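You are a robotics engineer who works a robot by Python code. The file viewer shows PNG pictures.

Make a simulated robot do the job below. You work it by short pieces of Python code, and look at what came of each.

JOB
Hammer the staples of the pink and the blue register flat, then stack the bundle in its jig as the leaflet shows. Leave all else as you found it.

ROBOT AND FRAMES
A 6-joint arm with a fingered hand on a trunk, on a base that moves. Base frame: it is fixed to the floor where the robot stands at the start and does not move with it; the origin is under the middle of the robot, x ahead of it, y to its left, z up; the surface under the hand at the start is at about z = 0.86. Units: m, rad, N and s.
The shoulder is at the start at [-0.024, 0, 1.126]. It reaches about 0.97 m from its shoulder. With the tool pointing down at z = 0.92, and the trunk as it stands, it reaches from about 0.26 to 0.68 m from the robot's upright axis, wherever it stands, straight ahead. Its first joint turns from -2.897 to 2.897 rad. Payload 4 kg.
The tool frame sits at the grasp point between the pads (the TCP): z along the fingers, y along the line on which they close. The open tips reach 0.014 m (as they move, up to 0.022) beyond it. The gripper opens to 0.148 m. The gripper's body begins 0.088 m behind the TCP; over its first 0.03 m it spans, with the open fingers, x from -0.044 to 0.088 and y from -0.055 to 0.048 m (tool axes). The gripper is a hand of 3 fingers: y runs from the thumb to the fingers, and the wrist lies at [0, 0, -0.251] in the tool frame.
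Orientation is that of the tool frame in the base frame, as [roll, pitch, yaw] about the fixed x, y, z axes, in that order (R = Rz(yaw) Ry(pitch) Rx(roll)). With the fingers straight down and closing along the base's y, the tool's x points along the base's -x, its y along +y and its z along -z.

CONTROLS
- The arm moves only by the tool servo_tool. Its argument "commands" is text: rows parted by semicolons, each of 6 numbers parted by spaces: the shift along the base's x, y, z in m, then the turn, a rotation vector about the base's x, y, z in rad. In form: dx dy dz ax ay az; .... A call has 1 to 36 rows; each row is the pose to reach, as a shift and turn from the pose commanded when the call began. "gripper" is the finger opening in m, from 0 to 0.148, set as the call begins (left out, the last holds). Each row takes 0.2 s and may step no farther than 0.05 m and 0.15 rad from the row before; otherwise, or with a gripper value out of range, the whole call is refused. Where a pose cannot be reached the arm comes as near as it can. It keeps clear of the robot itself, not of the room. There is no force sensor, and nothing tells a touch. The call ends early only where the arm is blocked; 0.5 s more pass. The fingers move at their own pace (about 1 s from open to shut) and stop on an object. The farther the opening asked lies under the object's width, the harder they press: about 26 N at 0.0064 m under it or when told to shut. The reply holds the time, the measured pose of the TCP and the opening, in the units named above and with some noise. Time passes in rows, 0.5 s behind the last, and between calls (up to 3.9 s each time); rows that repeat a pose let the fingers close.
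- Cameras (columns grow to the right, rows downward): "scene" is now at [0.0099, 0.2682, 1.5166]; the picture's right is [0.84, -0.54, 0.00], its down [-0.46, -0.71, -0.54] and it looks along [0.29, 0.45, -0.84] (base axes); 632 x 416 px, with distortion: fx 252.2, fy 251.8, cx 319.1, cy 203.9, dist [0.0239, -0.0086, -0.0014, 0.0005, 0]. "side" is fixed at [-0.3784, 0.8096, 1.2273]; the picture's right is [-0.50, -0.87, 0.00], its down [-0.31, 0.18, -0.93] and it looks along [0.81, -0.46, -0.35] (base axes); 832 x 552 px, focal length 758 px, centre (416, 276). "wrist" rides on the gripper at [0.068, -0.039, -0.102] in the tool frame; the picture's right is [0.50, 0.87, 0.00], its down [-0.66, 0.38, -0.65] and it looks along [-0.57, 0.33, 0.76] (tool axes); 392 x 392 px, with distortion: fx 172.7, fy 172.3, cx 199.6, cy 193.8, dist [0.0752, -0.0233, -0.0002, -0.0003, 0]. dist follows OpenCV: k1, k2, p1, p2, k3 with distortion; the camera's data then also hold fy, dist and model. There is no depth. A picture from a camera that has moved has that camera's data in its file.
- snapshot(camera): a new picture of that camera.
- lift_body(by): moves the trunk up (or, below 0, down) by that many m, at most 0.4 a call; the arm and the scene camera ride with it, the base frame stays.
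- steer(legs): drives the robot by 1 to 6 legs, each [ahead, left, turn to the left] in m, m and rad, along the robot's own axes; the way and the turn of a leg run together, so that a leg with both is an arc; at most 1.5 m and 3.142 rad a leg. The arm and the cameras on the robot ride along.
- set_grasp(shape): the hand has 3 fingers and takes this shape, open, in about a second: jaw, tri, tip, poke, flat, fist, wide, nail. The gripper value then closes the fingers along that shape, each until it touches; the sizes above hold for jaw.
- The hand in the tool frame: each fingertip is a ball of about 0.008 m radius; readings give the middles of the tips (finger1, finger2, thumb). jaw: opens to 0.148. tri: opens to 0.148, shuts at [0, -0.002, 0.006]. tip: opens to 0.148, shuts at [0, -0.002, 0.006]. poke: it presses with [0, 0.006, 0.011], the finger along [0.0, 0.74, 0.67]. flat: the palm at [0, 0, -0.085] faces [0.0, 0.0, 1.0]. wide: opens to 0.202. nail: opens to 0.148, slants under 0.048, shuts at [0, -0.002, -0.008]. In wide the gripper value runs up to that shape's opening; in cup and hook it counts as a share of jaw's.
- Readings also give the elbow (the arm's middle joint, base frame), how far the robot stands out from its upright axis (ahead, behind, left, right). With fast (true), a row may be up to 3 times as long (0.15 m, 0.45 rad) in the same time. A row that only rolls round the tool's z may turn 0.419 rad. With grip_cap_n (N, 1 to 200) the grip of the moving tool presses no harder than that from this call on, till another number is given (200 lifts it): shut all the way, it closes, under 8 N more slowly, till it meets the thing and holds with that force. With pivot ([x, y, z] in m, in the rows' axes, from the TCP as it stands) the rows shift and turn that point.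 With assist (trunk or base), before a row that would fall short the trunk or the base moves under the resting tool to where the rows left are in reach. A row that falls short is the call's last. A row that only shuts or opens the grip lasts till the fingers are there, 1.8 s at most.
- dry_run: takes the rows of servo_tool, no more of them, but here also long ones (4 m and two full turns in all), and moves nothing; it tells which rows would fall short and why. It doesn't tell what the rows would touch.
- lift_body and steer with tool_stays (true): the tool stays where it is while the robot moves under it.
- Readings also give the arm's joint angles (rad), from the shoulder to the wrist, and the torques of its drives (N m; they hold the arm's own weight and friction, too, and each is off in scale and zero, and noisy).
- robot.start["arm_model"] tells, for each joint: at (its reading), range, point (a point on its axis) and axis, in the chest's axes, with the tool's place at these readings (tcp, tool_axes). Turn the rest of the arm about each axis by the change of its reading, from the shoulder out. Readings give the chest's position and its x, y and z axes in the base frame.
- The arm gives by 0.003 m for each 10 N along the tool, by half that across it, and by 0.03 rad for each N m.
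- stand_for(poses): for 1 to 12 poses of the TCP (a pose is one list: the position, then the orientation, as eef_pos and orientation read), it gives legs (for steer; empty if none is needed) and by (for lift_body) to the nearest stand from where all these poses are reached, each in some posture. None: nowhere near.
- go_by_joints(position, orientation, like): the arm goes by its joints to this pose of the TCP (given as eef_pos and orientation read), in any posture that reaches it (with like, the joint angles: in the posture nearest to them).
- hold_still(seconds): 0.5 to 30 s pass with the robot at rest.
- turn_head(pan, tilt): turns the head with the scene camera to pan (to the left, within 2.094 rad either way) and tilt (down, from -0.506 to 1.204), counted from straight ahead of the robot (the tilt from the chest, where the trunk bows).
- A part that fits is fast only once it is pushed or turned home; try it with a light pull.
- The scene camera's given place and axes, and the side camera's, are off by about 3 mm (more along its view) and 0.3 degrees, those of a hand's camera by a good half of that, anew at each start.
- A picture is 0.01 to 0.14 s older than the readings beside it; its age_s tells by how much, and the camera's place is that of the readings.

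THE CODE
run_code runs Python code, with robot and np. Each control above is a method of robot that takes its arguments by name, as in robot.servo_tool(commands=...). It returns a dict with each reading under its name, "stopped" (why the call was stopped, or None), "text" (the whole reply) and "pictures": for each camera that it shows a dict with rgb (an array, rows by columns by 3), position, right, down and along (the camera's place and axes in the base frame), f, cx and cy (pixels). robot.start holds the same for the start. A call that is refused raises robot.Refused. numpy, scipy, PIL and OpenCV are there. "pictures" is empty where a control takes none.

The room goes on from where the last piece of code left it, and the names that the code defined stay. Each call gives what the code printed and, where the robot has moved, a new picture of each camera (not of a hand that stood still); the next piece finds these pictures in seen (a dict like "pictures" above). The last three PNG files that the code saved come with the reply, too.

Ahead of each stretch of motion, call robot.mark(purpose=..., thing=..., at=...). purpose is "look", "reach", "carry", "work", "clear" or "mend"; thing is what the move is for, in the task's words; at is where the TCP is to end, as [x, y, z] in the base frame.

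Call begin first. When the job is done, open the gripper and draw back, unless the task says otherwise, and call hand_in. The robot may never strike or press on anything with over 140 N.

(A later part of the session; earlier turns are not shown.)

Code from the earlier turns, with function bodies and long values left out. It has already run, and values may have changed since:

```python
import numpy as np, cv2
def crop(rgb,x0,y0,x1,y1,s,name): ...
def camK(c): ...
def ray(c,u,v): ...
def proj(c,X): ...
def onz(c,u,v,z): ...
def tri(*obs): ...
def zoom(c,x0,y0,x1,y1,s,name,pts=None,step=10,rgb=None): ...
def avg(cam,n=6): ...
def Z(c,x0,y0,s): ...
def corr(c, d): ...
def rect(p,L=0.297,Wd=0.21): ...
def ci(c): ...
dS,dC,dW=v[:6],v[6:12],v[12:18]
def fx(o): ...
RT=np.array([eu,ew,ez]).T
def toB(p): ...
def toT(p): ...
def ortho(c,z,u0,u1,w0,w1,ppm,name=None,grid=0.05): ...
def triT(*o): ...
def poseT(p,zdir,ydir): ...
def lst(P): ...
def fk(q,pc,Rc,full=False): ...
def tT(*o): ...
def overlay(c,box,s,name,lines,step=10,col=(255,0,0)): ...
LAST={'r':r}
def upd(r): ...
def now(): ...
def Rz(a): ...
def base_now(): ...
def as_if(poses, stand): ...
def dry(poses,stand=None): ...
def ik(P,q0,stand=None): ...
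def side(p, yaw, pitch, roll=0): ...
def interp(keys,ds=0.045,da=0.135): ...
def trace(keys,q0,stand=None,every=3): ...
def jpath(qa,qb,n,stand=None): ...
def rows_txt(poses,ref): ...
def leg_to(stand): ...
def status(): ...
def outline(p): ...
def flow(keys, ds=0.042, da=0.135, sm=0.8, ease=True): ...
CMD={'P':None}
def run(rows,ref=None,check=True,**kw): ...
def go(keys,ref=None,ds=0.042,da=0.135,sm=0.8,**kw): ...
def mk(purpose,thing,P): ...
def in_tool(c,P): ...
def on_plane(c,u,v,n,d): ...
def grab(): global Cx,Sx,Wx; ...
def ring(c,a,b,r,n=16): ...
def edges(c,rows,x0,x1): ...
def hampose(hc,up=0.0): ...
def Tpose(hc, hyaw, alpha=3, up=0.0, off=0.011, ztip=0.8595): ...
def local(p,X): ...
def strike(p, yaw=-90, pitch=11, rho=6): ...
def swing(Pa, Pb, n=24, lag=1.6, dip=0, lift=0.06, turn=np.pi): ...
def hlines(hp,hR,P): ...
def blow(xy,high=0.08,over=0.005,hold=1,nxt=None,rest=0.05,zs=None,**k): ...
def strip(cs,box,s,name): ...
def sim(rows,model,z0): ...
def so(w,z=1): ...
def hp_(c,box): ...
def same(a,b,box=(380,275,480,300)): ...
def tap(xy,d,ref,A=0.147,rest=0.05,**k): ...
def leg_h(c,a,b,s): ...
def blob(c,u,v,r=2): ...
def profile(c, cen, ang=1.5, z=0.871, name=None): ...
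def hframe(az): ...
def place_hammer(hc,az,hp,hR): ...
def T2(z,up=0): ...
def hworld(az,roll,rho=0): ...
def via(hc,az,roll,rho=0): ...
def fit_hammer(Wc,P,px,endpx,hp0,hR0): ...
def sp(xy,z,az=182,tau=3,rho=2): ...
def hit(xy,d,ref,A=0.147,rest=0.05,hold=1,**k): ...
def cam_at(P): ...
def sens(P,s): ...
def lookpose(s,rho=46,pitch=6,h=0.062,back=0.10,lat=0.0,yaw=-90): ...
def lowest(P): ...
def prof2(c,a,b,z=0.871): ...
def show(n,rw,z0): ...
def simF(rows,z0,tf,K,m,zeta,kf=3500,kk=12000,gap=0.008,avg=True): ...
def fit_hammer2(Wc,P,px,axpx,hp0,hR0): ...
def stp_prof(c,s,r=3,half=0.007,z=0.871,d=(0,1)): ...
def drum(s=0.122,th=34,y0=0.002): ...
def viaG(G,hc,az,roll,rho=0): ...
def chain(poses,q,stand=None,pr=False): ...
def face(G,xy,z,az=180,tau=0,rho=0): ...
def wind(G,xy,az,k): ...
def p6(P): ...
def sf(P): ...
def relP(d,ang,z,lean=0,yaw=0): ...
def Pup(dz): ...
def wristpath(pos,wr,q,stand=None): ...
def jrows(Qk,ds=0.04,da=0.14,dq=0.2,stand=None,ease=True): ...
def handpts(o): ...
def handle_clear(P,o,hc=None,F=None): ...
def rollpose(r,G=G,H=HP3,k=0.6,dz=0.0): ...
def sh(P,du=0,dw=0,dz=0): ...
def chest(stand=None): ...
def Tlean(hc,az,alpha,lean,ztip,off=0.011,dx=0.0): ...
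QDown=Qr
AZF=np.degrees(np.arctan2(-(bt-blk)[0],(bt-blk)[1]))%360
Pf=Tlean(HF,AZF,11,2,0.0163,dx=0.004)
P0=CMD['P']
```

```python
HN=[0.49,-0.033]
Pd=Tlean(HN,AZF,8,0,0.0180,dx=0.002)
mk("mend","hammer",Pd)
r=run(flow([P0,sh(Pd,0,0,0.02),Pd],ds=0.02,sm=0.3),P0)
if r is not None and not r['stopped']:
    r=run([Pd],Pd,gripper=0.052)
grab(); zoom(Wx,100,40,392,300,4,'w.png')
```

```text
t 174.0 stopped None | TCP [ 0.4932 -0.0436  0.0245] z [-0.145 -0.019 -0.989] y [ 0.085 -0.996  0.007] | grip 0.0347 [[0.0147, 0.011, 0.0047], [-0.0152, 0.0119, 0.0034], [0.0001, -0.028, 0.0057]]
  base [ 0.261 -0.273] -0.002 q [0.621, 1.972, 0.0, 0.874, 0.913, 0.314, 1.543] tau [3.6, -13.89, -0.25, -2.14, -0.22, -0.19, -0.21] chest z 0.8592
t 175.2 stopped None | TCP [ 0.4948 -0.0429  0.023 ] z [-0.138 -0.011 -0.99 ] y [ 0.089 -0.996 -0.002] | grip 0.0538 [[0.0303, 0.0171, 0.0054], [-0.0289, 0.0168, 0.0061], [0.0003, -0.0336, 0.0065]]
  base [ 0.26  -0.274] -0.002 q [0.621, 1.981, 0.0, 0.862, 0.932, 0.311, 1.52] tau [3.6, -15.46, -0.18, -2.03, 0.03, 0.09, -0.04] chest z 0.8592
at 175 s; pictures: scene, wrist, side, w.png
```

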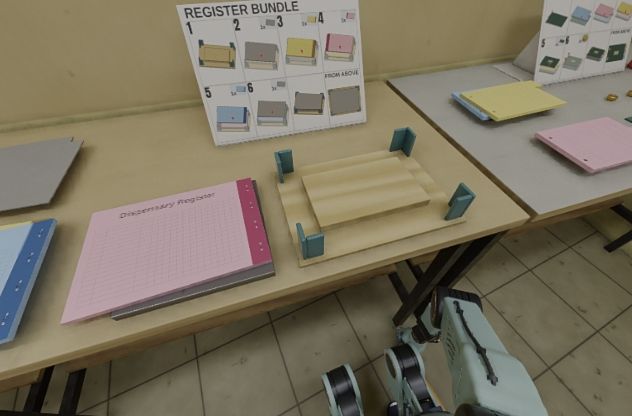

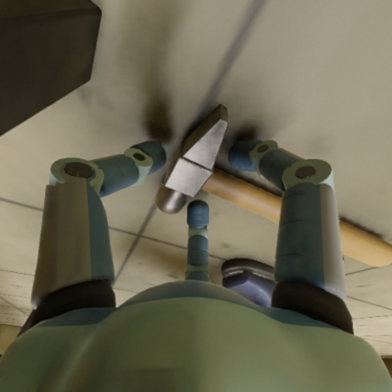

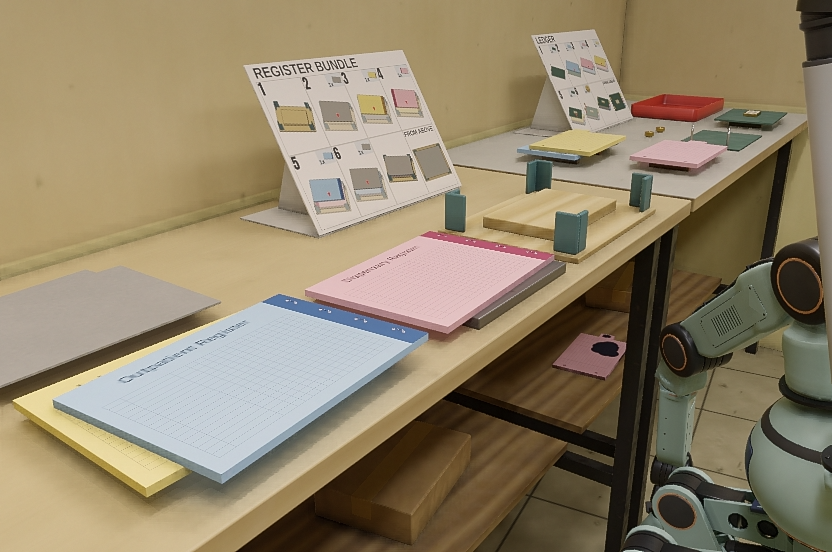

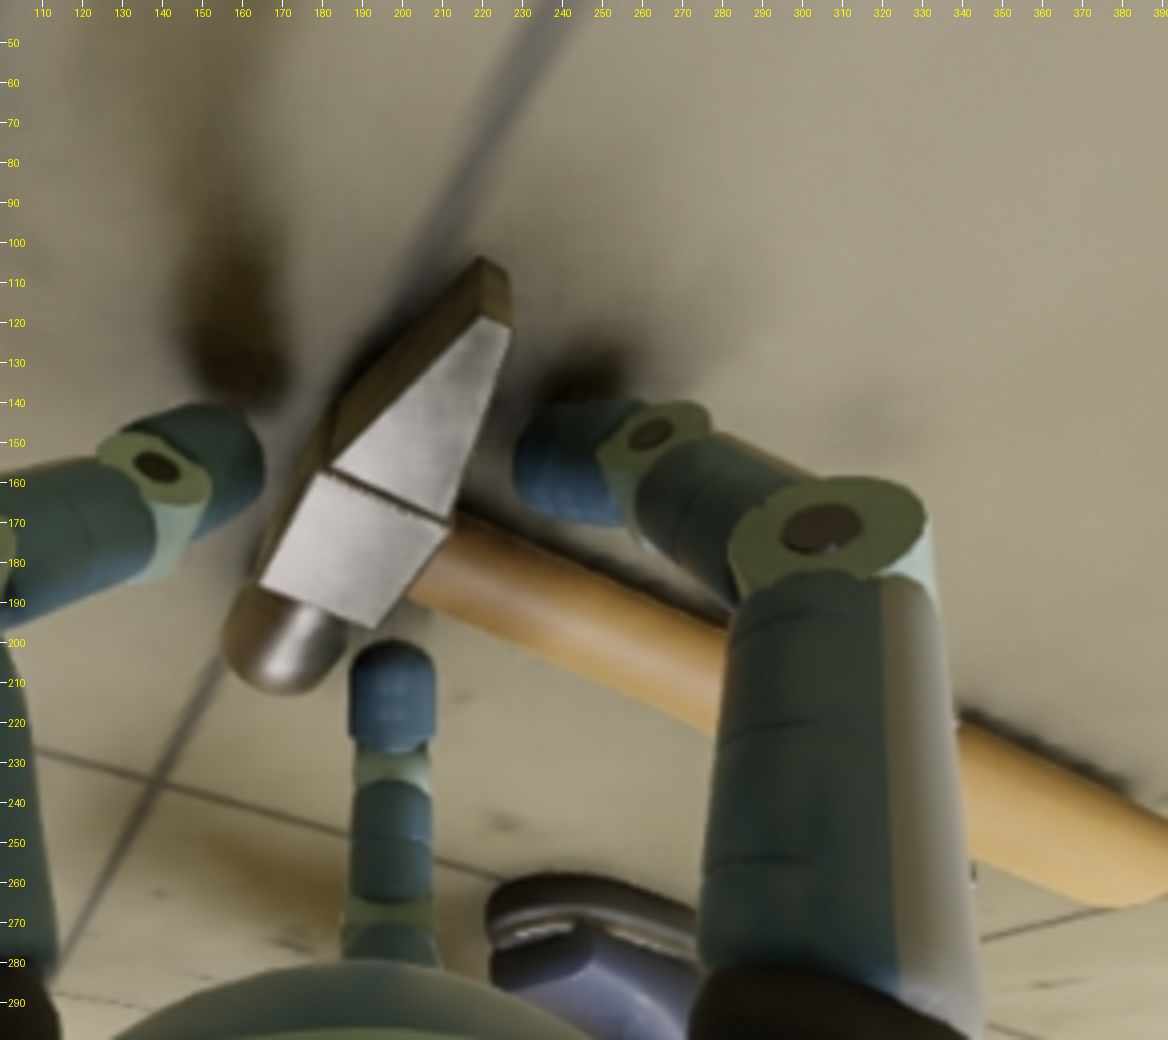

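```python
P=now()
px8=np.array([(179,157),(211.5,172),(193,196.5),(164,185.5),(220,118),(227,121),(219.5,103),(182,140.5)])+0.5
a,b=P[1].T@(toB([HN[0],HN[1],0.012])-P[0]),P[1].T@hframe(AZF)
for _ in range(2): a,b,res=fit_hammer(Wx,P,px8,(386,255),a,b)
hw=toT(P[0]+P[1]@a); blk=np.mean([toT(onz(Wx,*p,0.0225)) for p in px8[:4]],0); bt=toT(onz(Wx,386,255,0.0125)); print(res,hw.round(4),blk.round(4),bt)
HF=((hw+blk)/2)[:2]; AZF=np.degrees(np.arctan2(-(bt-blk)[0],(bt-blk)[1]))%360; print(HF,AZF)
assert abs(AZF-185)<4 and np.linalg.norm(HF-HN)<0.005
Pf=Tlean(HF,AZF,1,0,0.0118,off=0.009)
r=run([Tlean(HF,AZF,4,0,0.016,off=0.009),Tlean(HF,AZF,1.5,0,0.013,off=0.009),Pf],Pd)
if r is not None and not r['stopped']:
    r=run([Pf],Pf,gripper=0.022)
    r=run([sh(Pf,0,0,0.006),sh(Pf,0,0,0.018),sh(Pf,0,0,0.035),sh(Pf,0,0,0.05)],Pf)
grab(); zoom(Wx,100,40,392,300,4,'w.png')
```

```text
[ 0.5 -0.8  0.3 -0.9  0.2  0.8 -1.   0.2 -0.7 -0.2  0.6  1.1 -0.3  0.2
  0.4 -0.5  0.1 -0.1  0.   0.  -0. ] [ 0.4917 -0.035   0.0124] [ 0.4919 -0.036   0.0225] [ 0.52486602 -0.28012301  0.0125    ]
[ 0.49178244 -0.03550831] 187.69539532342924
NOT RUN: would fall short: row 2, 3 (row 2: the arm would meet the robot's body; short by 0.003 m and 0.07 rad; no clear posture reaches the last pose from here; with assist the robot looks for a place from which the rows are in reach)
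fingertips at the last pose, as now bent (base frame): [[0.52, -0.338, 0.01], [0.488, -0.288, 0.011], [0.547, -0.285, 0.011]]
at 175 s; pictures: scene, wrist, side, w.png
```

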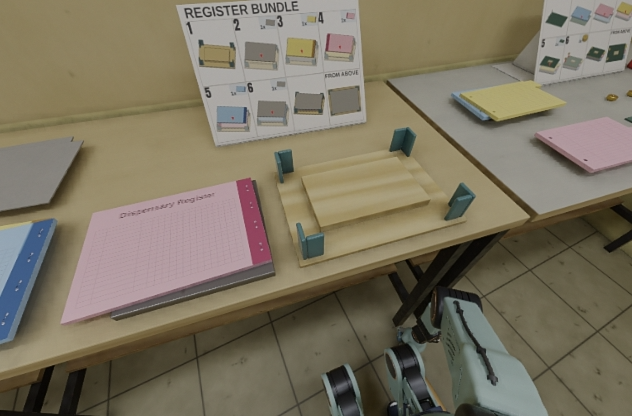

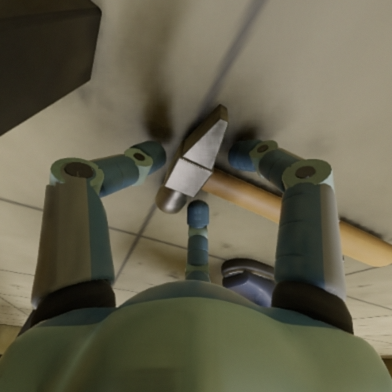

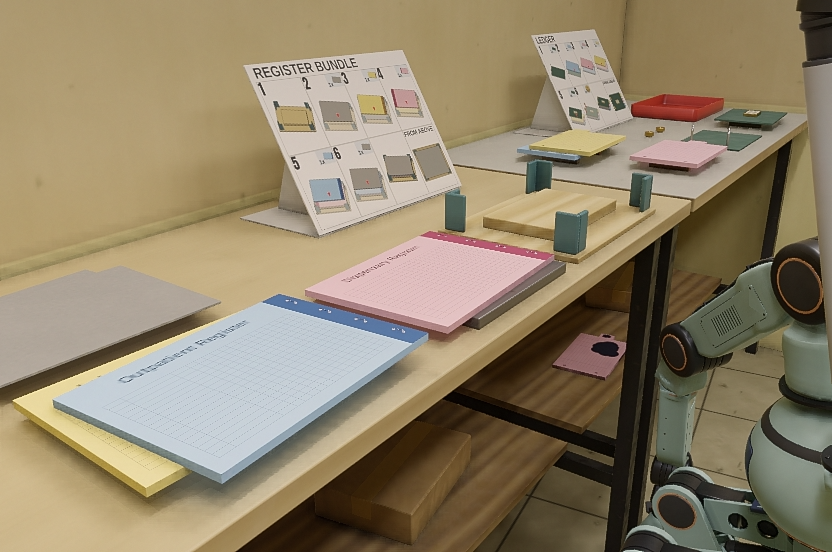

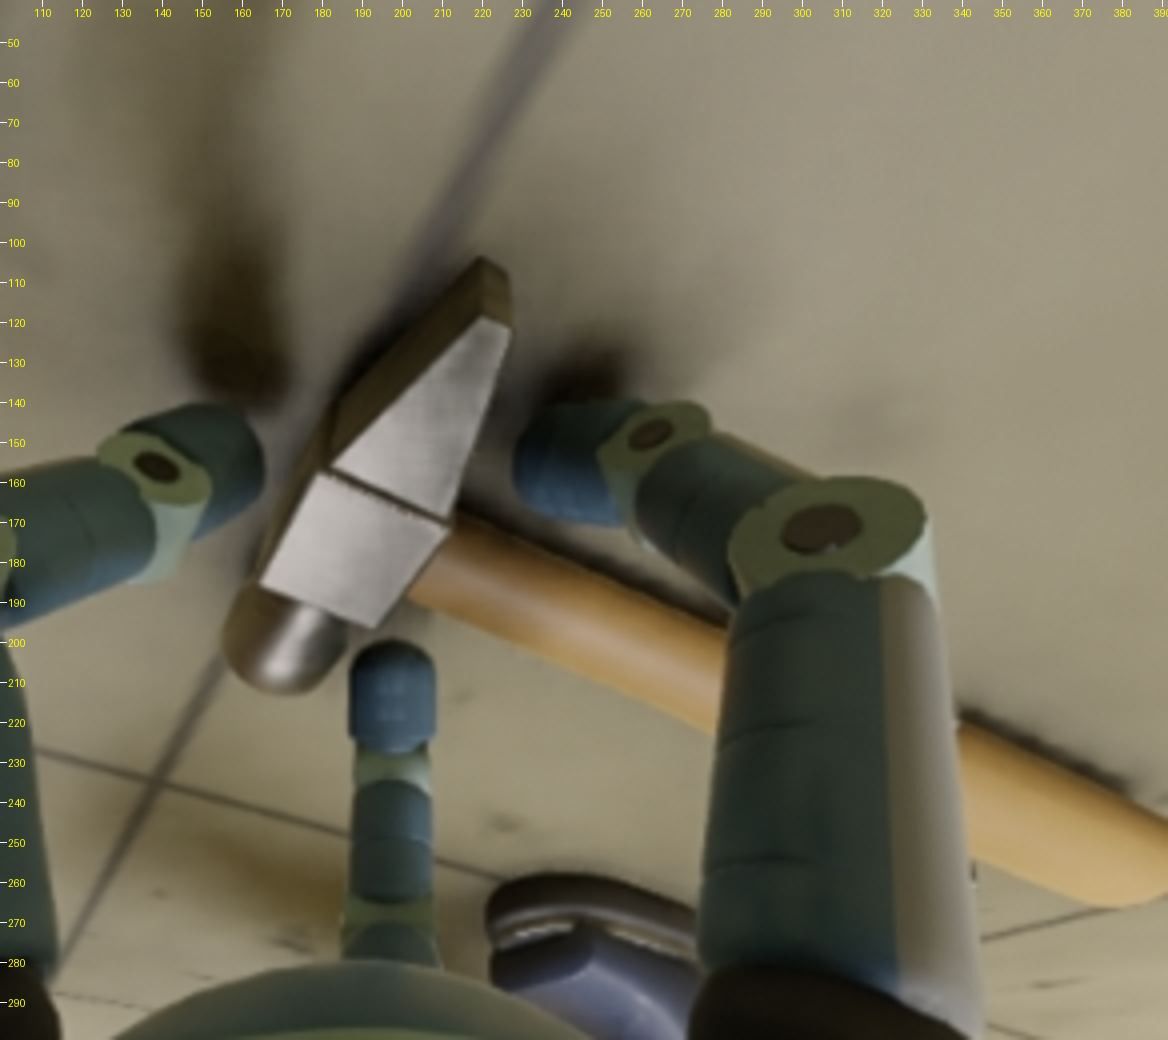

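```python
for al,le in ((2,0),(3,0),(1,-2),(2,-2),(0,-3),(2,-3)):
    Pf=Tlean(HF,AZF,al,le,0.0118,off=0.009)
    rows=[Tlean(HF,AZF,(8+al)/2,le/2,0.016,off=0.009),Tlean(HF,AZF,al+0.5,le,0.013,off=0.009),Pf,sh(Pf,0,0,0.02),sh(Pf,0,0,0.05)]
    t=robot.dry_run(commands=rows_txt(rows,Pd))['text']; q,e=ik(Pf,np.array(LAST['r']['joint angles'])); print(al,le,q.round(2),t[:110].replace('\n',' '))
```

```text
2 0 [0.57 1.97 0.   0.93 1.22 0.17 1.22] would fall short: row 2, 3, 4, 5 (row 2: the arm would meet the robot's body; short by 0.003 m and 0.035 rad; 
3 0 [0.58 1.97 0.   0.91 1.13 0.19 1.31] would fall short: row 3, 4 (row 3: the arm would meet the robot's body; short by 0.004 m and 0.035 rad; anothe
1 -2 [0.55 1.97 0.   0.92 0.98 0.14 1.49] would fall short: row 3, 4 (row 3: the arm would meet the robot's body; short by 0.004 m and 0.052 rad; anothe
2 -2 [0.56 1.97 0.   0.91 0.91 0.17 1.55] would fall short: row 4 (row 4: the arm would meet the robot's body; short by 0.017 m and 0.017 rad; another p
0 -3 [0.54 1.97 0.   0.92 0.84 0.12 1.64] would fall short: row 2, 3, 4 (row 2: the arm would meet the robot's body; short by 0.003 m and 0.052 rad; ano
2 -3 [0.55 1.97 0.   0.89 0.76 0.18 1.7 ] every row is in reach fingertips at the last pose, as now bent (base frame): [[0.52, -0.338, 0.06], [0.488, -0
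at 175 s; pictures: scene, wrist, side
```

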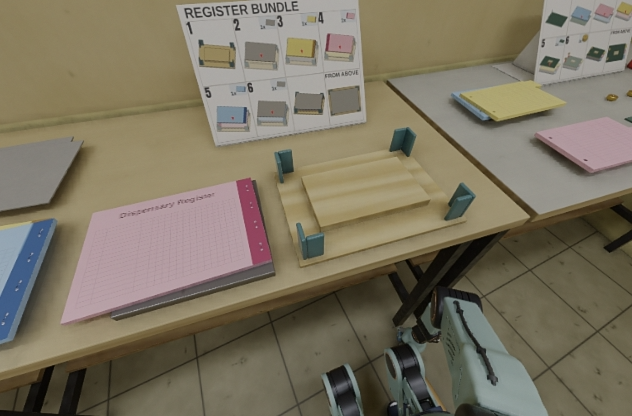

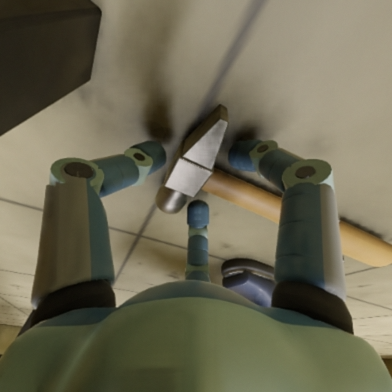

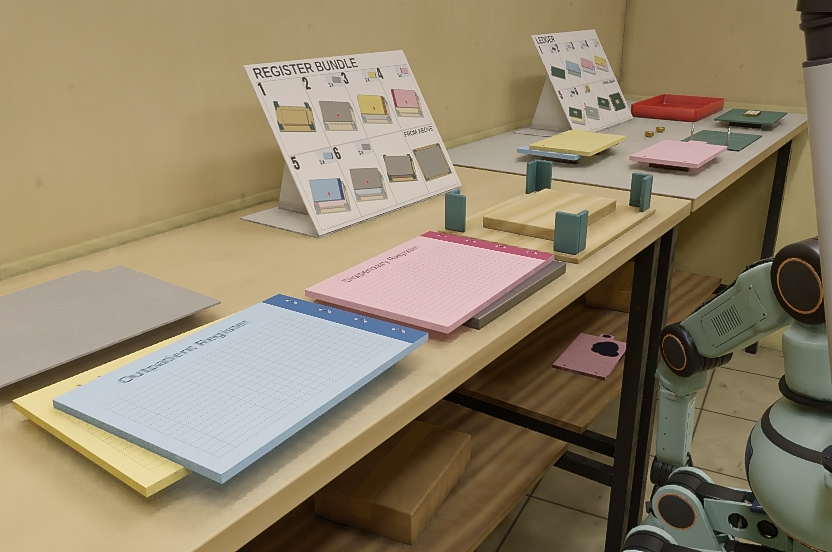

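```python
Pf=Tlean(HF,AZF,2,-3,0.0118,off=0.009)
r=run([Tlean(HF,AZF,5,-1.5,0.016,off=0.009),Tlean(HF,AZF,2.5,-3,0.013,off=0.009),Pf],Pd)
if r is not None and not r['stopped']:
    r=run([Pf],Pf,gripper=0.022)
    r=run([sh(Pf,0,0,0.008),sh(Pf,0.002,0,0.02),sh(Pf,0.003,0,0.036),sh(Pf,0.003,0,0.05)],Pf)
grab(); zoom(Wx,100,40,392,300,4,'w.png')
```

```text
t 175.9 stopped None | TCP [ 0.4935 -0.0452  0.0189] z [-0.055 -0.045 -0.997] y [ 0.135 -0.99   0.038] | grip 0.0535 [[0.0303, 0.0171, 0.0054], [-0.0289, 0.0168, 0.0061], [0.0003, -0.0336, 0.0065]]
  base [ 0.261 -0.274] -0.002 q [0.572, 1.97, 0.0, 0.899, 0.873, 0.202, 1.574] tau [3.06, -15.38, -0.07, -1.97, 0.01, -0.05, 0.06] chest z 0.8592
t 177.2 stopped None | TCP [ 0.4934 -0.0452  0.0172] z [-0.053 -0.041 -0.998] y [ 0.136 -0.99   0.034] | grip 0.0369 [[0.0153, 0.0134, 0.0029], [-0.0159, 0.0118, 0.0031], [-0.0006, -0.0248, 0.0052]]
  base [ 0.261 -0.274] -0.002 q [0.572, 1.974, 0.0, 0.894, 0.874, 0.202, 1.574] tau [3.12, -16.45, -0.41, -2.48, 0.01, -0.01, -0.08] chest z 0.8592
t 179.2 stopped None | TCP [ 0.4951 -0.045   0.067 ] z [-0.053 -0.038 -0.998] y [ 0.142 -0.989  0.031] | grip 0.0376 [[0.0162, 0.0106, 0.0044], [-0.0139, 0.011, 0.0037], [-0.0003, -0.0261, 0.004]]
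  base [ 0.261 -0.274] -0.002 q [0.592, 1.801, 0.0, 1.178, 1.449, 0.162, 0.969] tau [3.45, -17.11, -0.16, -0.55, -0.07, -0.03, 0.17] chest z 0.8592
at 179 s; pictures: scene, wrist, side, w.png
```

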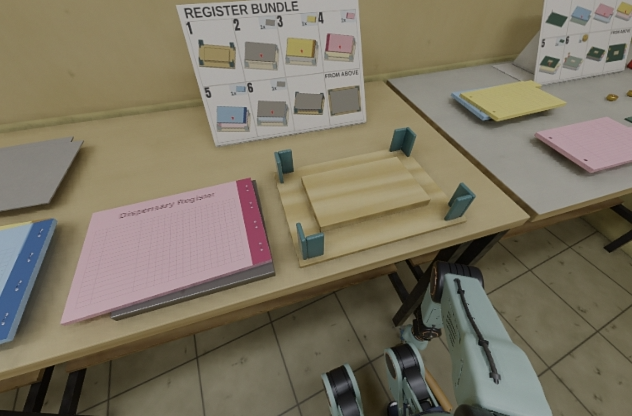

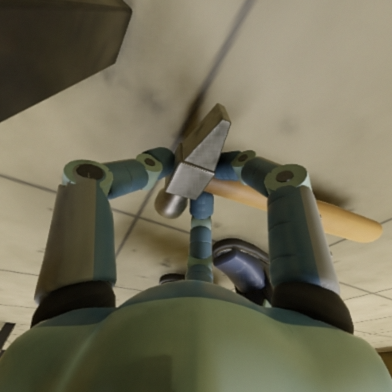

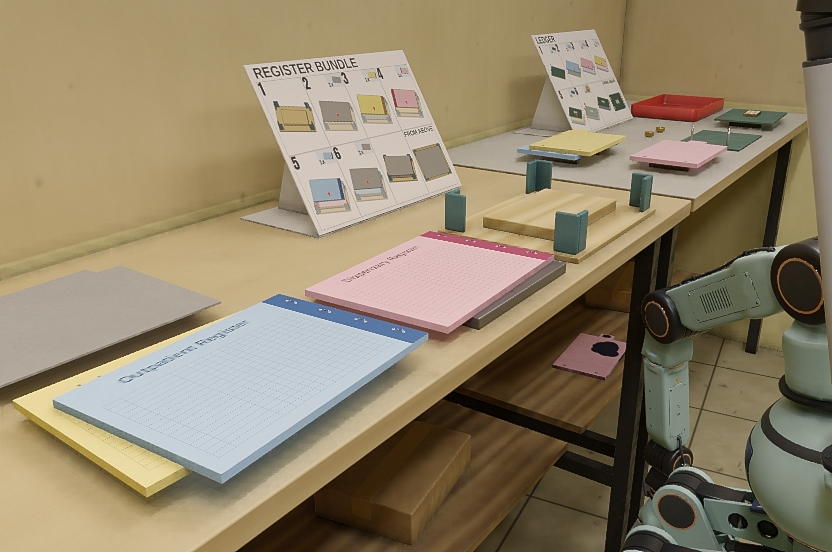

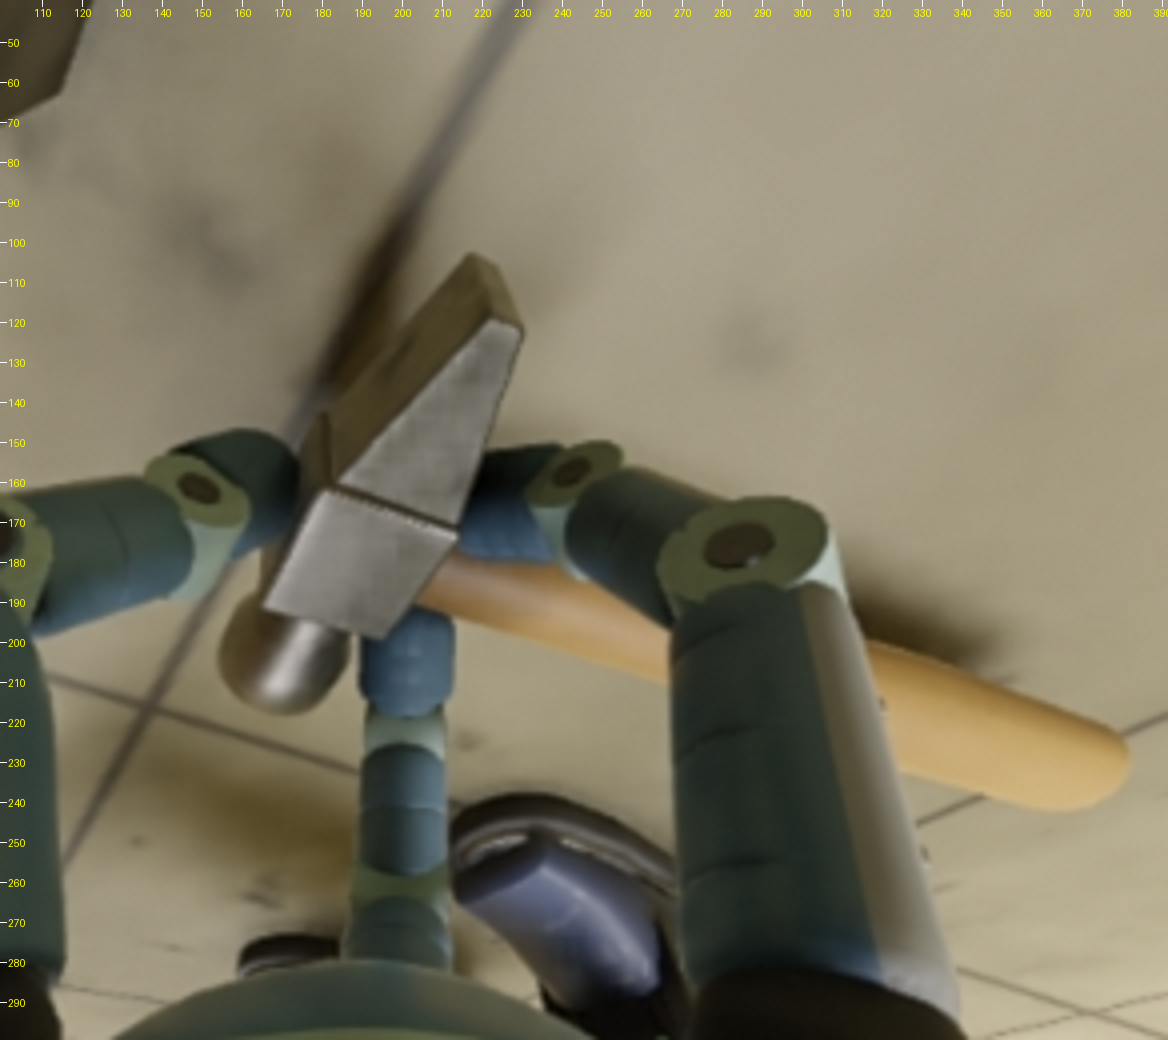

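```python
P=now()
px8=np.array([(181.5,161.5),(214,173.5),(195,199),(165,191),(222,119),(230,122),(217.5,102.5),(180.5,142)])+0.5
a,b=np.array([0,-0.008,0.007]),np.array([[-1,0,0],[0,1,0],[0,0,-1.]])
for _ in range(4): a,b,res=fit_hammer(Wx,P,px8,(370,231),a,b)
print(a.round(4),b.round(3),res)
print('neck at fingers',(a+b[:,1]*(0.011-a[1])).round(4),'butt',toT(P[0]+P[1]@(a+0.243*b[:,1])).round(3))
W2_=corr(avg('wrist',4),dW); print(np.abs(W2_['rgb'].astype(int)-Wx['rgb']).max(), robot.snapshot(camera='wrist').get('time'))
```

```text
[-0.0005 -0.0094  0.0054] [[-0.993  0.071 -0.089]
 [ 0.06   0.99   0.126]
 [ 0.097  0.119 -0.988]] [-0.2 -1.1  0.2 -1.4  0.2  0.3 -0.9  0.   0.4  0.2  0.7  0.9 -0.3  0.5
 -0.5  0.5  0.3 -0.2  0.  -0.  -0. ]
neck at fingers [0.0009 0.0108 0.0079] butt [ 0.543 -0.273  0.039]
13 None
at 179 s; pictures: none, as the robot has not moved
```

```python
hp,hR=a,b
q0=np.array(LAST['r']['joint angles']); pc,Rc=chest()
pk=np.array([toT(CMD['P'][0]),[0.51,-0.07,0.105],[0.57,-0.13,0.145],[0.68,-0.165,0.22],[0.80,-0.18,0.38],[0.89,-0.18,0.56]])
wk=np.array([q0[4:],[1.1,0.12,1.25],[0.6,-0.08,1.55],[0.25,-0.45,1.7],[0.05,-0.85,1.7],[0,-1.1,1.65]])
ks,Qk=wristpath(pk,wk,q0); Qk[0]=q0
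rows,Qr=jrows(Qk,ds=0.045,dq=0.25); print(len(rows))
for P,q in zip(rows,Qr):
    Pj=fk(q,pc,Rc,True)[2]; E=toT(Pj[2]); print(toT(P[0]).round(3),E.round(2),(RT.T@P[1][:,2]).round(2),'butt',toT(P[0]+P[1]@(hp+0.243*hR[:,1])).round(3),q.round(2),round(np.hypot(E[1],max(0,0.82-E[2])),3))
print(robot.dry_run(commands=rows_txt(rows,CMD['P']))['text'])
```

```text
17
[ 0.498 -0.051  0.083] [ 0.46 -0.02  0.68] [-0.06 -0.07 -1.  ] butt [ 0.546 -0.28   0.062] [0.6  1.76 0.   1.23 1.31 0.15 1.09] 0.145
[ 0.512 -0.073  0.107] [ 0.48 -0.02  0.7 ] [-0.04 -0.13 -0.99] butt [ 0.566 -0.301  0.101] [0.63 1.69 0.   1.33 1.07 0.11 1.27] 0.122
[ 0.535 -0.104  0.125] [ 0.49 -0.02  0.71] [ 0.01 -0.18 -0.98] butt [ 0.6   -0.329  0.133] [0.68 1.65 0.   1.41 0.83 0.04 1.42] 0.108
[ 0.566 -0.128  0.143] [ 0.51 -0.03  0.73] [ 0.09 -0.2  -0.98] butt [ 0.642 -0.349  0.159] [ 0.74  1.62  0.    1.48  0.62 -0.07  1.54] 0.096
[ 0.601 -0.144  0.163] [ 0.53 -0.04  0.75] [ 0.18 -0.18 -0.97] butt [ 0.682 -0.363  0.183] [ 0.8   1.58  0.    1.55  0.47 -0.18  1.62] 0.085
[ 0.637 -0.155  0.186] [ 0.54 -0.06  0.77] [ 0.27 -0.14 -0.95] butt [ 0.72  -0.374  0.206] [ 0.86  1.54  0.    1.61  0.36 -0.3   1.67] 0.079
[ 0.671 -0.163  0.212] [ 0.56 -0.07  0.79] [ 0.36 -0.1  -0.93] butt [ 0.757 -0.381  0.231] [ 0.93  1.5   0.    1.67  0.27 -0.42  1.7 ] 0.079
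[ 0.702 -0.169  0.243] [ 0.57 -0.08  0.81] [ 0.44 -0.05 -0.9 ] butt [ 0.792 -0.385  0.261] [ 0.99  1.45  0.    1.73  0.2  -0.53  1.7 ] 0.086
[ 0.729 -0.174  0.277] [ 0.58 -0.1   0.83] [ 0.51 -0.01 -0.86] butt [ 0.823 -0.388  0.295] [ 1.05  1.4   0.    1.79  0.14 -0.63  1.7 ] 0.098
[ 0.755 -0.177  0.312] [ 0.59 -0.11  0.86] [ 0.58  0.03 -0.82] butt [ 0.85  -0.391  0.331] [ 1.1   1.34  0.    1.84  0.1  -0.71  1.7 ] 0.11
[ 0.78  -0.179  0.349] [ 0.59 -0.12  0.88] [ 0.64  0.06 -0.76] butt [ 0.875 -0.392  0.368] [ 1.14  1.29  0.    1.88  0.07 -0.79  1.7 ] 0.12
[ 0.804 -0.18   0.385] [ 0.6  -0.13  0.9 ] [ 0.7   0.08 -0.7 ] butt [ 0.898 -0.394  0.405] [ 1.18  1.24  0.    1.92  0.05 -0.86  1.7 ] 0.13
[ 0.826 -0.18   0.423] [ 0.6  -0.14  0.92] [ 0.76  0.11 -0.64] butt [ 0.921 -0.394  0.445] [ 1.21  1.19  0.    1.94  0.03 -0.92  1.69] 0.138
[ 0.847 -0.18   0.462] [ 0.59 -0.14  0.94] [ 0.81  0.13 -0.57] butt [ 0.942 -0.393  0.488] [ 1.24  1.14  0.    1.96  0.02 -0.98  1.68] 0.145
[ 0.866 -0.179  0.501] [ 0.59 -0.15  0.96] [ 0.85  0.14 -0.5 ] butt [ 0.96  -0.392  0.532] [ 1.27  1.09  0.    1.98  0.01 -1.03  1.67] 0.151
[ 0.883 -0.18   0.542] [ 0.59 -0.16  0.98] [ 0.89  0.16 -0.42] butt [ 0.976 -0.392  0.578] [ 1.29  1.04  0.    1.99  0.   -1.08  1.66] 0.157
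[ 0.89 -0.18  0.56] [ 0.58 -0.16  0.99] [ 0.91  0.16 -0.39] butt [ 0.982 -0.392  0.6  ] [ 1.3   1.02  0.    2.   -0.   -1.1   1.65] 0.159
would fall short: row 4, 5, 6, 7, 8, 9, 10, 11, 12, 13, 14, 15, 16, 17 (row 4: the arm can't take that pose from this posture; short by 0.019 m and 0.035 rad; another posture of the arm reaches the last pose; with assist the robot looks for a place from which the rows are in reach)
fingertips at the last pose, as now bent (base frame): [[0.562, -0.735, 0.576], [0.549, -0.727, 0.549], [0.584, -0.707, 0.555]]
at 179 s; pictures: scene, wrist, side
```

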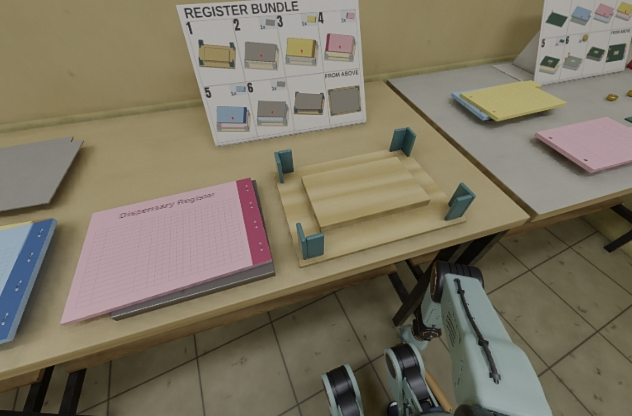

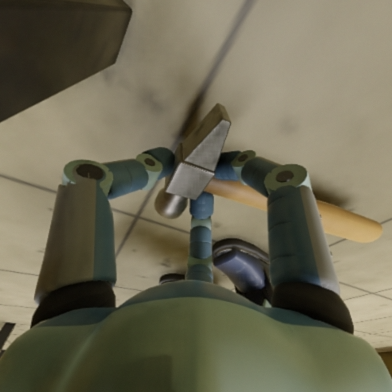

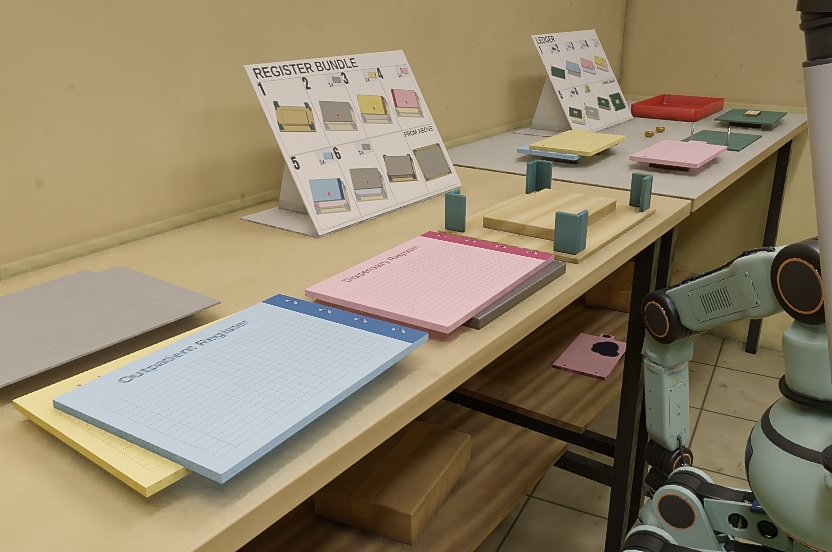

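```python
print(QDown[::-1][:,[0,1,3]].round(2).tolist())
Qk=np.array([q0,[0.68,1.75,0,1.24,1.2,0.22,1.15],[0.85,1.70,0,1.35,0.8,0.2,1.35],[1.03,1.66,0,1.42,0.5,0.12,1.5],[1.15,1.56,0,1.52,0.4,-0.25,1.5],[1.28,1.33,0,1.72,0.2,-0.75,1.55],[1.35,1.02,0,1.98,0,-1.1,1.6]])
rows,Qr=jrows(Qk,ds=0.046,dq=0.25); print(len(rows))
for P,q in zip(rows,Qr):
    Pj=fk(q,pc,Rc,True)[2]; E=toT(Pj[2]); print(toT(P[0]).round(3),E.round(2),(RT.T@P[1][:,2]).round(2),'butt',toT(P[0]+P[1]@(hp+0.243*hR[:,1])).round(3),q.round(2),round(np.hypot(E[1],max(0,0.82-E[2])),3))
print(robot.dry_run(commands=rows_txt(rows,CMD['P']))['text'])
```

```text
[[0.62, 1.86, 1.06], [0.63, 1.8, 1.13], [0.68, 1.73, 1.25], [0.76, 1.71, 1.31], [0.85, 1.69, 1.35], [0.96, 1.68, 1.37], [1.06, 1.65, 1.42], [1.13, 1.58, 1.5], [1.19, 1.5, 1.57], [1.24, 1.42, 1.65], [1.29, 1.34, 1.71], [1.34, 1.26, 1.76], [1.38, 1.18, 1.81], [1.41, 1.1, 1.85], [1.45, 1.02, 1.89]]
19
[ 0.503 -0.053  0.081] [ 0.47 -0.03  0.67] [-0.1  -0.04 -0.99] butt [ 0.544 -0.282  0.052] [0.64 1.77 0.   1.21 1.32 0.2  1.07] 0.15
[ 0.523 -0.087  0.099] [ 0.5  -0.05  0.69] [-0.12 -0.09 -0.99] butt [ 0.563 -0.317  0.08 ] [0.72 1.74 0.   1.27 1.1  0.22 1.21] 0.138
[ 0.54  -0.126  0.113] [ 0.52 -0.06  0.7 ] [-0.13 -0.14 -0.98] butt [ 0.583 -0.356  0.105] [0.79 1.71 0.   1.32 0.92 0.21 1.29] 0.133
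[ 0.559 -0.164  0.127] [ 0.54 -0.08  0.71] [-0.13 -0.18 -0.98] butt [ 0.603 -0.394  0.128] [0.87 1.69 0.   1.36 0.75 0.19 1.38] 0.133
[ 0.584 -0.199  0.14 ] [ 0.56 -0.1   0.72] [-0.11 -0.2  -0.97] butt [ 0.625 -0.43   0.148] [0.96 1.68 0.   1.39 0.6  0.17 1.46] 0.138
[ 0.612 -0.23   0.155] [ 0.58 -0.12  0.74] [-0.06 -0.22 -0.97] butt [ 0.653 -0.461  0.168] [1.04 1.66 0.   1.42 0.49 0.11 1.5 ] 0.146
[ 0.652 -0.244  0.17 ] [ 0.59 -0.13  0.75] [ 0.06 -0.22 -0.97] butt [ 0.694 -0.474  0.188] [ 1.09  1.63  0.    1.46  0.45 -0.    1.5 ] 0.149
[ 0.692 -0.251  0.188] [ 0.59 -0.14  0.77] [ 0.18 -0.21 -0.96] butt [ 0.737 -0.481  0.21 ] [ 1.12  1.59  0.    1.49  0.43 -0.13  1.5 ] 0.15
[ 0.73  -0.257  0.211] [ 0.6  -0.15  0.78] [ 0.3  -0.2  -0.93] butt [ 0.777 -0.485  0.238] [ 1.15  1.56  0.    1.52  0.4  -0.25  1.5 ] 0.151
[ 0.765 -0.262  0.238] [ 0.61 -0.15  0.8 ] [ 0.41 -0.19 -0.89] butt [ 0.815 -0.488  0.271] [ 1.18  1.52  0.    1.56  0.36 -0.36  1.5 ] 0.155
[ 0.797 -0.263  0.27 ] [ 0.61 -0.16  0.82] [ 0.51 -0.17 -0.84] butt [ 0.849 -0.489  0.306] [ 1.21  1.47  0.    1.6   0.32 -0.47  1.51] 0.159
[ 0.825 -0.263  0.304] [ 0.61 -0.16  0.84] [ 0.6  -0.15 -0.78] butt [ 0.88  -0.487  0.344] [ 1.24  1.43  0.    1.64  0.28 -0.57  1.53] 0.164
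[ 0.85  -0.26   0.342] [ 0.61 -0.17  0.86] [ 0.68 -0.11 -0.72] butt [ 0.908 -0.483  0.384] [ 1.26  1.38  0.    1.68  0.24 -0.67  1.54] 0.168
[ 0.87  -0.254  0.381] [ 0.61 -0.17  0.88] [ 0.75 -0.08 -0.66] butt [ 0.932 -0.476  0.426] [ 1.28  1.32  0.    1.73  0.19 -0.77  1.55] 0.171
[ 0.886 -0.246  0.422] [ 0.61 -0.17  0.9 ] [ 0.81 -0.04 -0.59] butt [ 0.952 -0.466  0.469] [ 1.3   1.26  0.    1.78  0.15 -0.85  1.56] 0.173
[ 0.897 -0.237  0.465] [ 0.61 -0.17  0.93] [ 0.85  0.01 -0.52] butt [ 0.968 -0.455  0.513] [ 1.32  1.19  0.    1.83  0.11 -0.93  1.57] 0.174
[ 0.903 -0.226  0.508] [ 0.6  -0.18  0.95] [ 0.89  0.05 -0.46] butt [ 0.98  -0.442  0.557] [ 1.33  1.13  0.    1.89  0.06 -1.    1.58] 0.175
[ 0.905 -0.214  0.551] [ 0.59 -0.18  0.98] [ 0.91  0.1  -0.39] butt [ 0.988 -0.427  0.602] [ 1.35  1.05  0.    1.95  0.02 -1.07  1.6 ] 0.175
[ 0.904 -0.208  0.57 ] [ 0.59 -0.18  0.99] [ 0.92  0.12 -0.36] butt [ 0.99  -0.42   0.621] [ 1.35  1.02  0.    1.98  0.   -1.1   1.6 ] 0.175
would fall short: row 8, 9, 10, 11, 12, 13, 14, 15, 16, 17, 18 (row 8: the arm can't take that pose from this posture; short by 0.038 m and 0.122 rad; another posture of the arm reaches the last pose; with assist the robot looks for a place from which the rows are in reach)
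fingertips at the last pose, as now bent (base frame): [[0.543, -0.759, 0.587], [0.53, -0.752, 0.56], [0.565, -0.733, 0.564]]
at 179 s; pictures: scene, wrist, side
```

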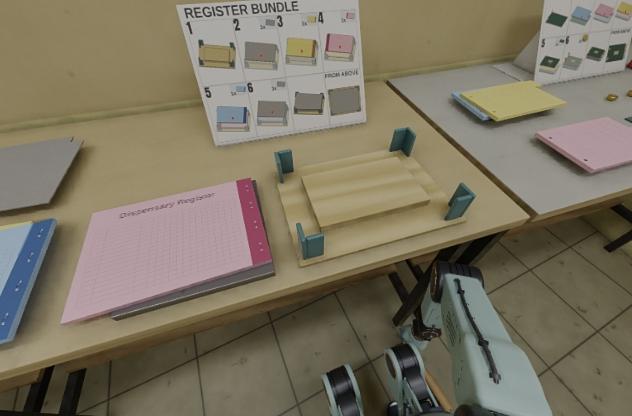

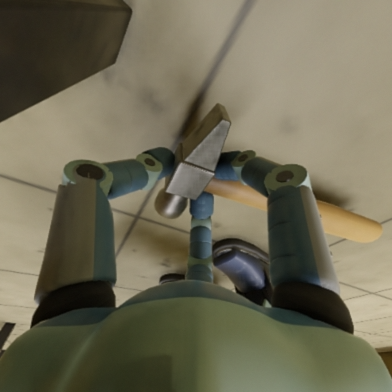

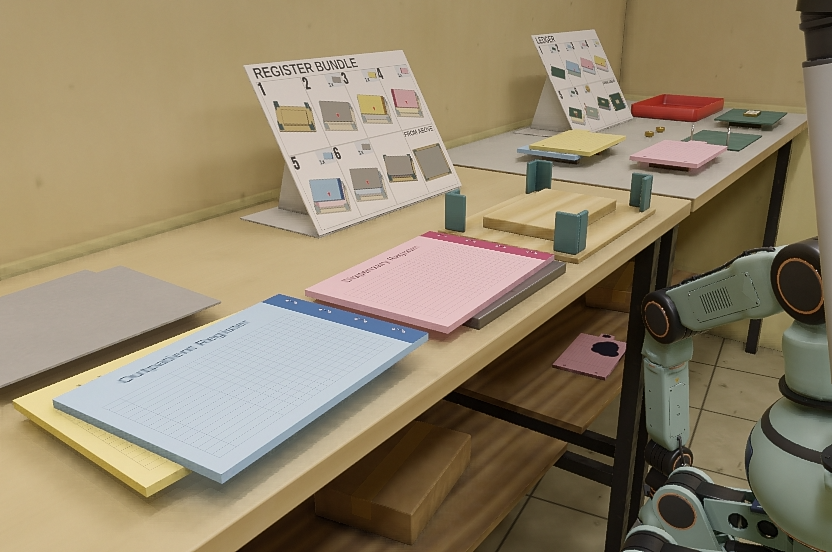

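```python
ok=False
for k6 in (0.17,0.07,0.19,0.05):
    Qk[3,5]=k6
    rows,Qr=jrows(Qk,ds=0.046,dq=0.25)
    t=robot.dry_run(commands=rows_txt(rows,CMD['P']))['text']; print(k6,np.abs(Qr[:,5]).min().round(3),t[:100])
    if 'every row' in t: ok=True; break
if ok:
    mk("mend","hammer",sh(rows[-1],0,0,0.275))
    r=run(rows,CMD['P'])
    grab(); overlay(Wx,(100,40,392,300),4,'w.png',hlines(hp,hR,now()))
```

```text
0.17 0.019 would fall short: row 8 (row 8: the arm can't take that pose from this posture; short by 0.021 m and
0.07 0.028 would fall short: row 8 (row 8: the arm can't take that pose from this posture; short by 0.032 m and
0.19 0.029 would fall short: row 8, 9, 10, 11, 12, 13 (row 8: the arm can't take that pose from this posture; s
0.05 0.037 would fall short: row 7 (row 7: the arm can't take that pose from this posture; short by 0.005 m and
at 179 s; pictures: scene, wrist, side
```

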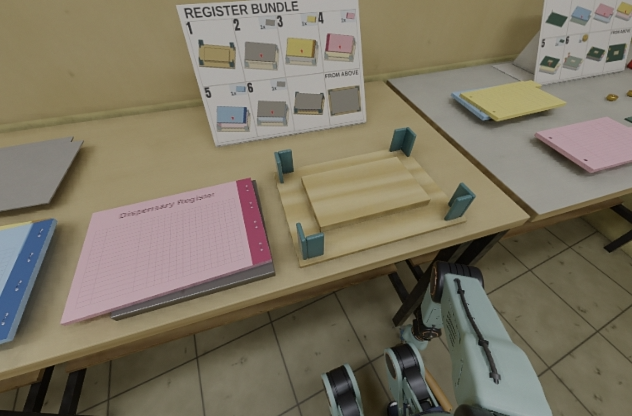

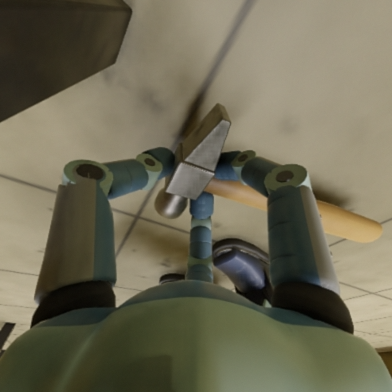

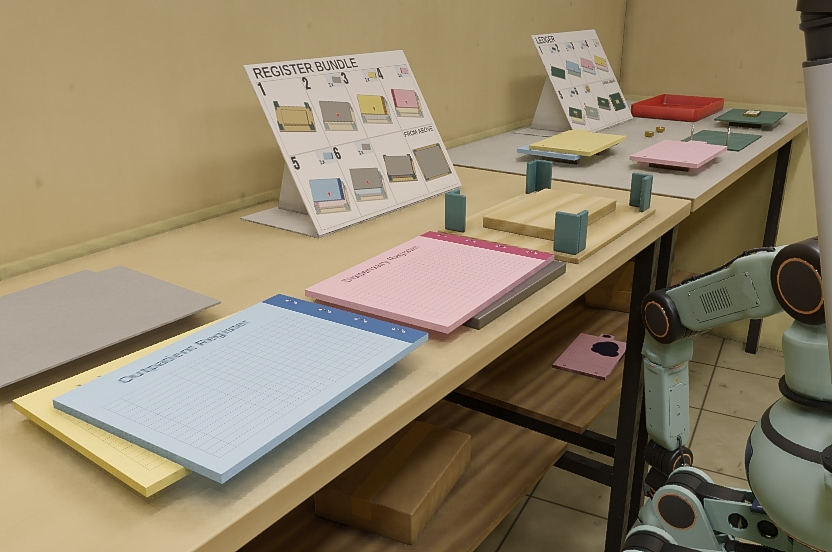

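```python
Qk=np.array([q0,[0.68,1.75,0,1.24,1.45,0.22,0.9],[0.85,1.70,0,1.35,1.6,0.25,0.6],[1.05,1.66,0,1.42,2.0,0.28,0.05],[1.22,1.56,0,1.52,2.35,0.45,-0.5],[1.42,1.33,0,1.72,2.55,0.8,-0.9],[1.55,1.02,0,1.98,2.55,1.15,-1.15]])
rows,Qr=jrows(Qk,ds=0.046,dq=0.3); print(len(rows))
for P,q in zip(rows,Qr):
    Pj=fk(q,pc,Rc,True)[2]; E=toT(Pj[2]); print(toT(P[0]).round(3),E.round(2),(RT.T@P[1][:,2]).round(2),'butt',toT(P[0]+P[1]@(hp+0.243*hR[:,1])).round(3),q.round(2),round(np.hypot(E[1],max(0,0.82-E[2])),3))
print(RT.T@rows[-1][1])
t=robot.dry_run(commands=rows_txt(rows,CMD['P']))['text'];print(t)
```

```text
17
[ 0.512 -0.051  0.085] [ 0.48 -0.04  0.68] [-0.09 -0.02 -1.  ] butt [ 0.553 -0.279  0.05 ] [0.66 1.76 0.   1.22 1.45 0.21 0.92] 0.147
[ 0.539 -0.081  0.105] [ 0.51 -0.05  0.7 ] [-0.1  -0.01 -0.99] butt [ 0.577 -0.31   0.068] [0.76 1.72 0.   1.3  1.49 0.24 0.78] 0.135
[ 0.567 -0.113  0.121] [ 0.54 -0.08  0.71] [-0.09  0.01 -1.  ] butt [ 0.602 -0.342  0.081] [0.87 1.7  0.   1.36 1.62 0.25 0.56] 0.132
[ 0.602 -0.14   0.134] [ 0.56 -0.1   0.72] [-0.04  0.04 -1.  ] butt [ 0.633 -0.367  0.089] [0.96 1.68 0.   1.39 1.81 0.26 0.31] 0.139
[ 0.637 -0.165  0.149] [ 0.58 -0.13  0.74] [ 0.03  0.07 -1.  ] butt [ 0.667 -0.392  0.101] [1.05 1.66 0.   1.42 2.01 0.28 0.04] 0.15
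[ 0.674 -0.178  0.172] [ 0.59 -0.15  0.76] [ 0.11  0.12 -0.99] butt [ 0.713 -0.402  0.115] [ 1.13  1.62  0.    1.46  2.19  0.34 -0.23] 0.16
[ 0.71  -0.183  0.2  ] [ 0.61 -0.16  0.78] [ 0.2   0.17 -0.97] butt [ 0.76  -0.403  0.135] [ 1.2   1.58  0.    1.5   2.31  0.42 -0.44] 0.169
[ 0.743 -0.191  0.23 ] [ 0.61 -0.18  0.8 ] [ 0.29  0.21 -0.93] butt [ 0.802 -0.407  0.162] [ 1.25  1.53  0.    1.55  2.4   0.5  -0.58] 0.18
[ 0.774 -0.197  0.263] [ 0.62 -0.19  0.82] [ 0.37  0.25 -0.89] butt [ 0.84  -0.411  0.193] [ 1.3   1.48  0.    1.59  2.46  0.58 -0.68] 0.192
[ 0.802 -0.203  0.299] [ 0.62 -0.2   0.85] [ 0.46  0.28 -0.85] butt [ 0.874 -0.414  0.228] [ 1.35  1.43  0.    1.63  2.51  0.66 -0.77] 0.203
[ 0.827 -0.208  0.337] [ 0.63 -0.21  0.87] [ 0.54  0.3  -0.79] butt [ 0.908 -0.417  0.269] [ 1.39  1.38  0.    1.68  2.54  0.73 -0.84] 0.213
[ 0.846 -0.211  0.379] [ 0.63 -0.22  0.89] [ 0.6   0.33 -0.73] butt [ 0.94  -0.417  0.315] [ 1.43  1.32  0.    1.73  2.55  0.82 -0.91] 0.221
[ 0.861 -0.213  0.422] [ 0.62 -0.23  0.92] [ 0.66  0.36 -0.66] butt [ 0.967 -0.414  0.366] [ 1.46  1.25  0.    1.78  2.55  0.89 -0.98] 0.228
[ 0.872 -0.213  0.466] [ 0.62 -0.23  0.95] [ 0.71  0.39 -0.6 ] butt [ 0.989 -0.411  0.419] [ 1.49  1.19  0.    1.84  2.55  0.97 -1.04] 0.233
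[ 0.879 -0.213  0.511] [ 0.61 -0.24  0.97] [ 0.75  0.41 -0.52] butt [ 1.005 -0.407  0.474] [ 1.52  1.12  0.    1.9   2.55  1.04 -1.09] 0.237
[ 0.883 -0.211  0.557] [ 0.6  -0.24  1.  ] [ 0.78  0.43 -0.45] butt [ 1.015 -0.403  0.529] [ 1.54  1.05  0.    1.95  2.55  1.12 -1.13] 0.24
[ 0.883 -0.211  0.577] [ 0.6  -0.24  1.01] [ 0.8   0.44 -0.42] butt [ 1.018 -0.401  0.554] [ 1.55  1.02  0.    1.98  2.55  1.15 -1.15] 0.24
[[ 0.41718681  0.43644805  0.79710707]
 [ 0.09942822 -0.89378938  0.43731511]
 [ 0.90331084 -0.10312405 -0.41625995]]
every row is in reach
fingertips at the last pose, as now bent (base frame): [[0.532, -0.744, 0.591], [0.522, -0.733, 0.563], [0.55, -0.709, 0.579]]
at 179 s; pictures: scene, wrist, side
```

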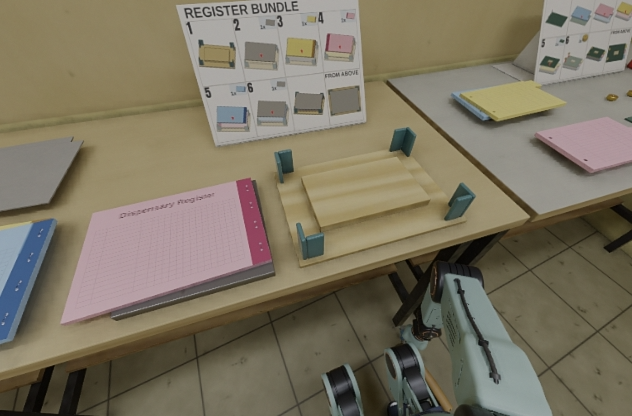

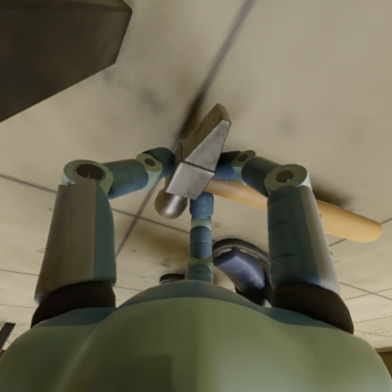

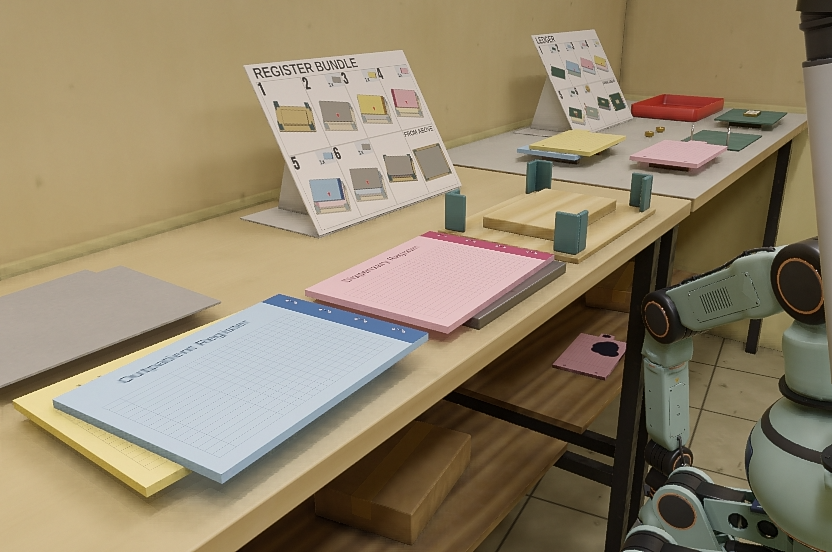

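```python
mk("mend","hammer",sh(rows[-1],0,0,0.275))
r=run(rows,CMD['P'])
grab(); overlay(Wx,(100,40,392,300),4,'w.png',hlines(hp,hR,now()))
```

```text
t 183.1 stopped None | TCP [ 0.883  -0.2112  0.5792] z [ 0.776  0.45  -0.443] y [ 0.447 -0.887 -0.118] | grip 0.0378 [[0.0132, 0.0099, 0.0026], [-0.0187, 0.0077, 0.0036], [-0.0001, -0.0287, 0.0055]]
  base [ 0.261 -0.273] -0.002 q [1.566, 1.005, 0.0, 1.976, 2.498, 1.119, -1.117] tau [6.14, -20.25, -0.23, -5.03, 0.5, 1.7, -0.15] chest z 0.8592
at 183 s; pictures: scene, wrist, side, w.png
```

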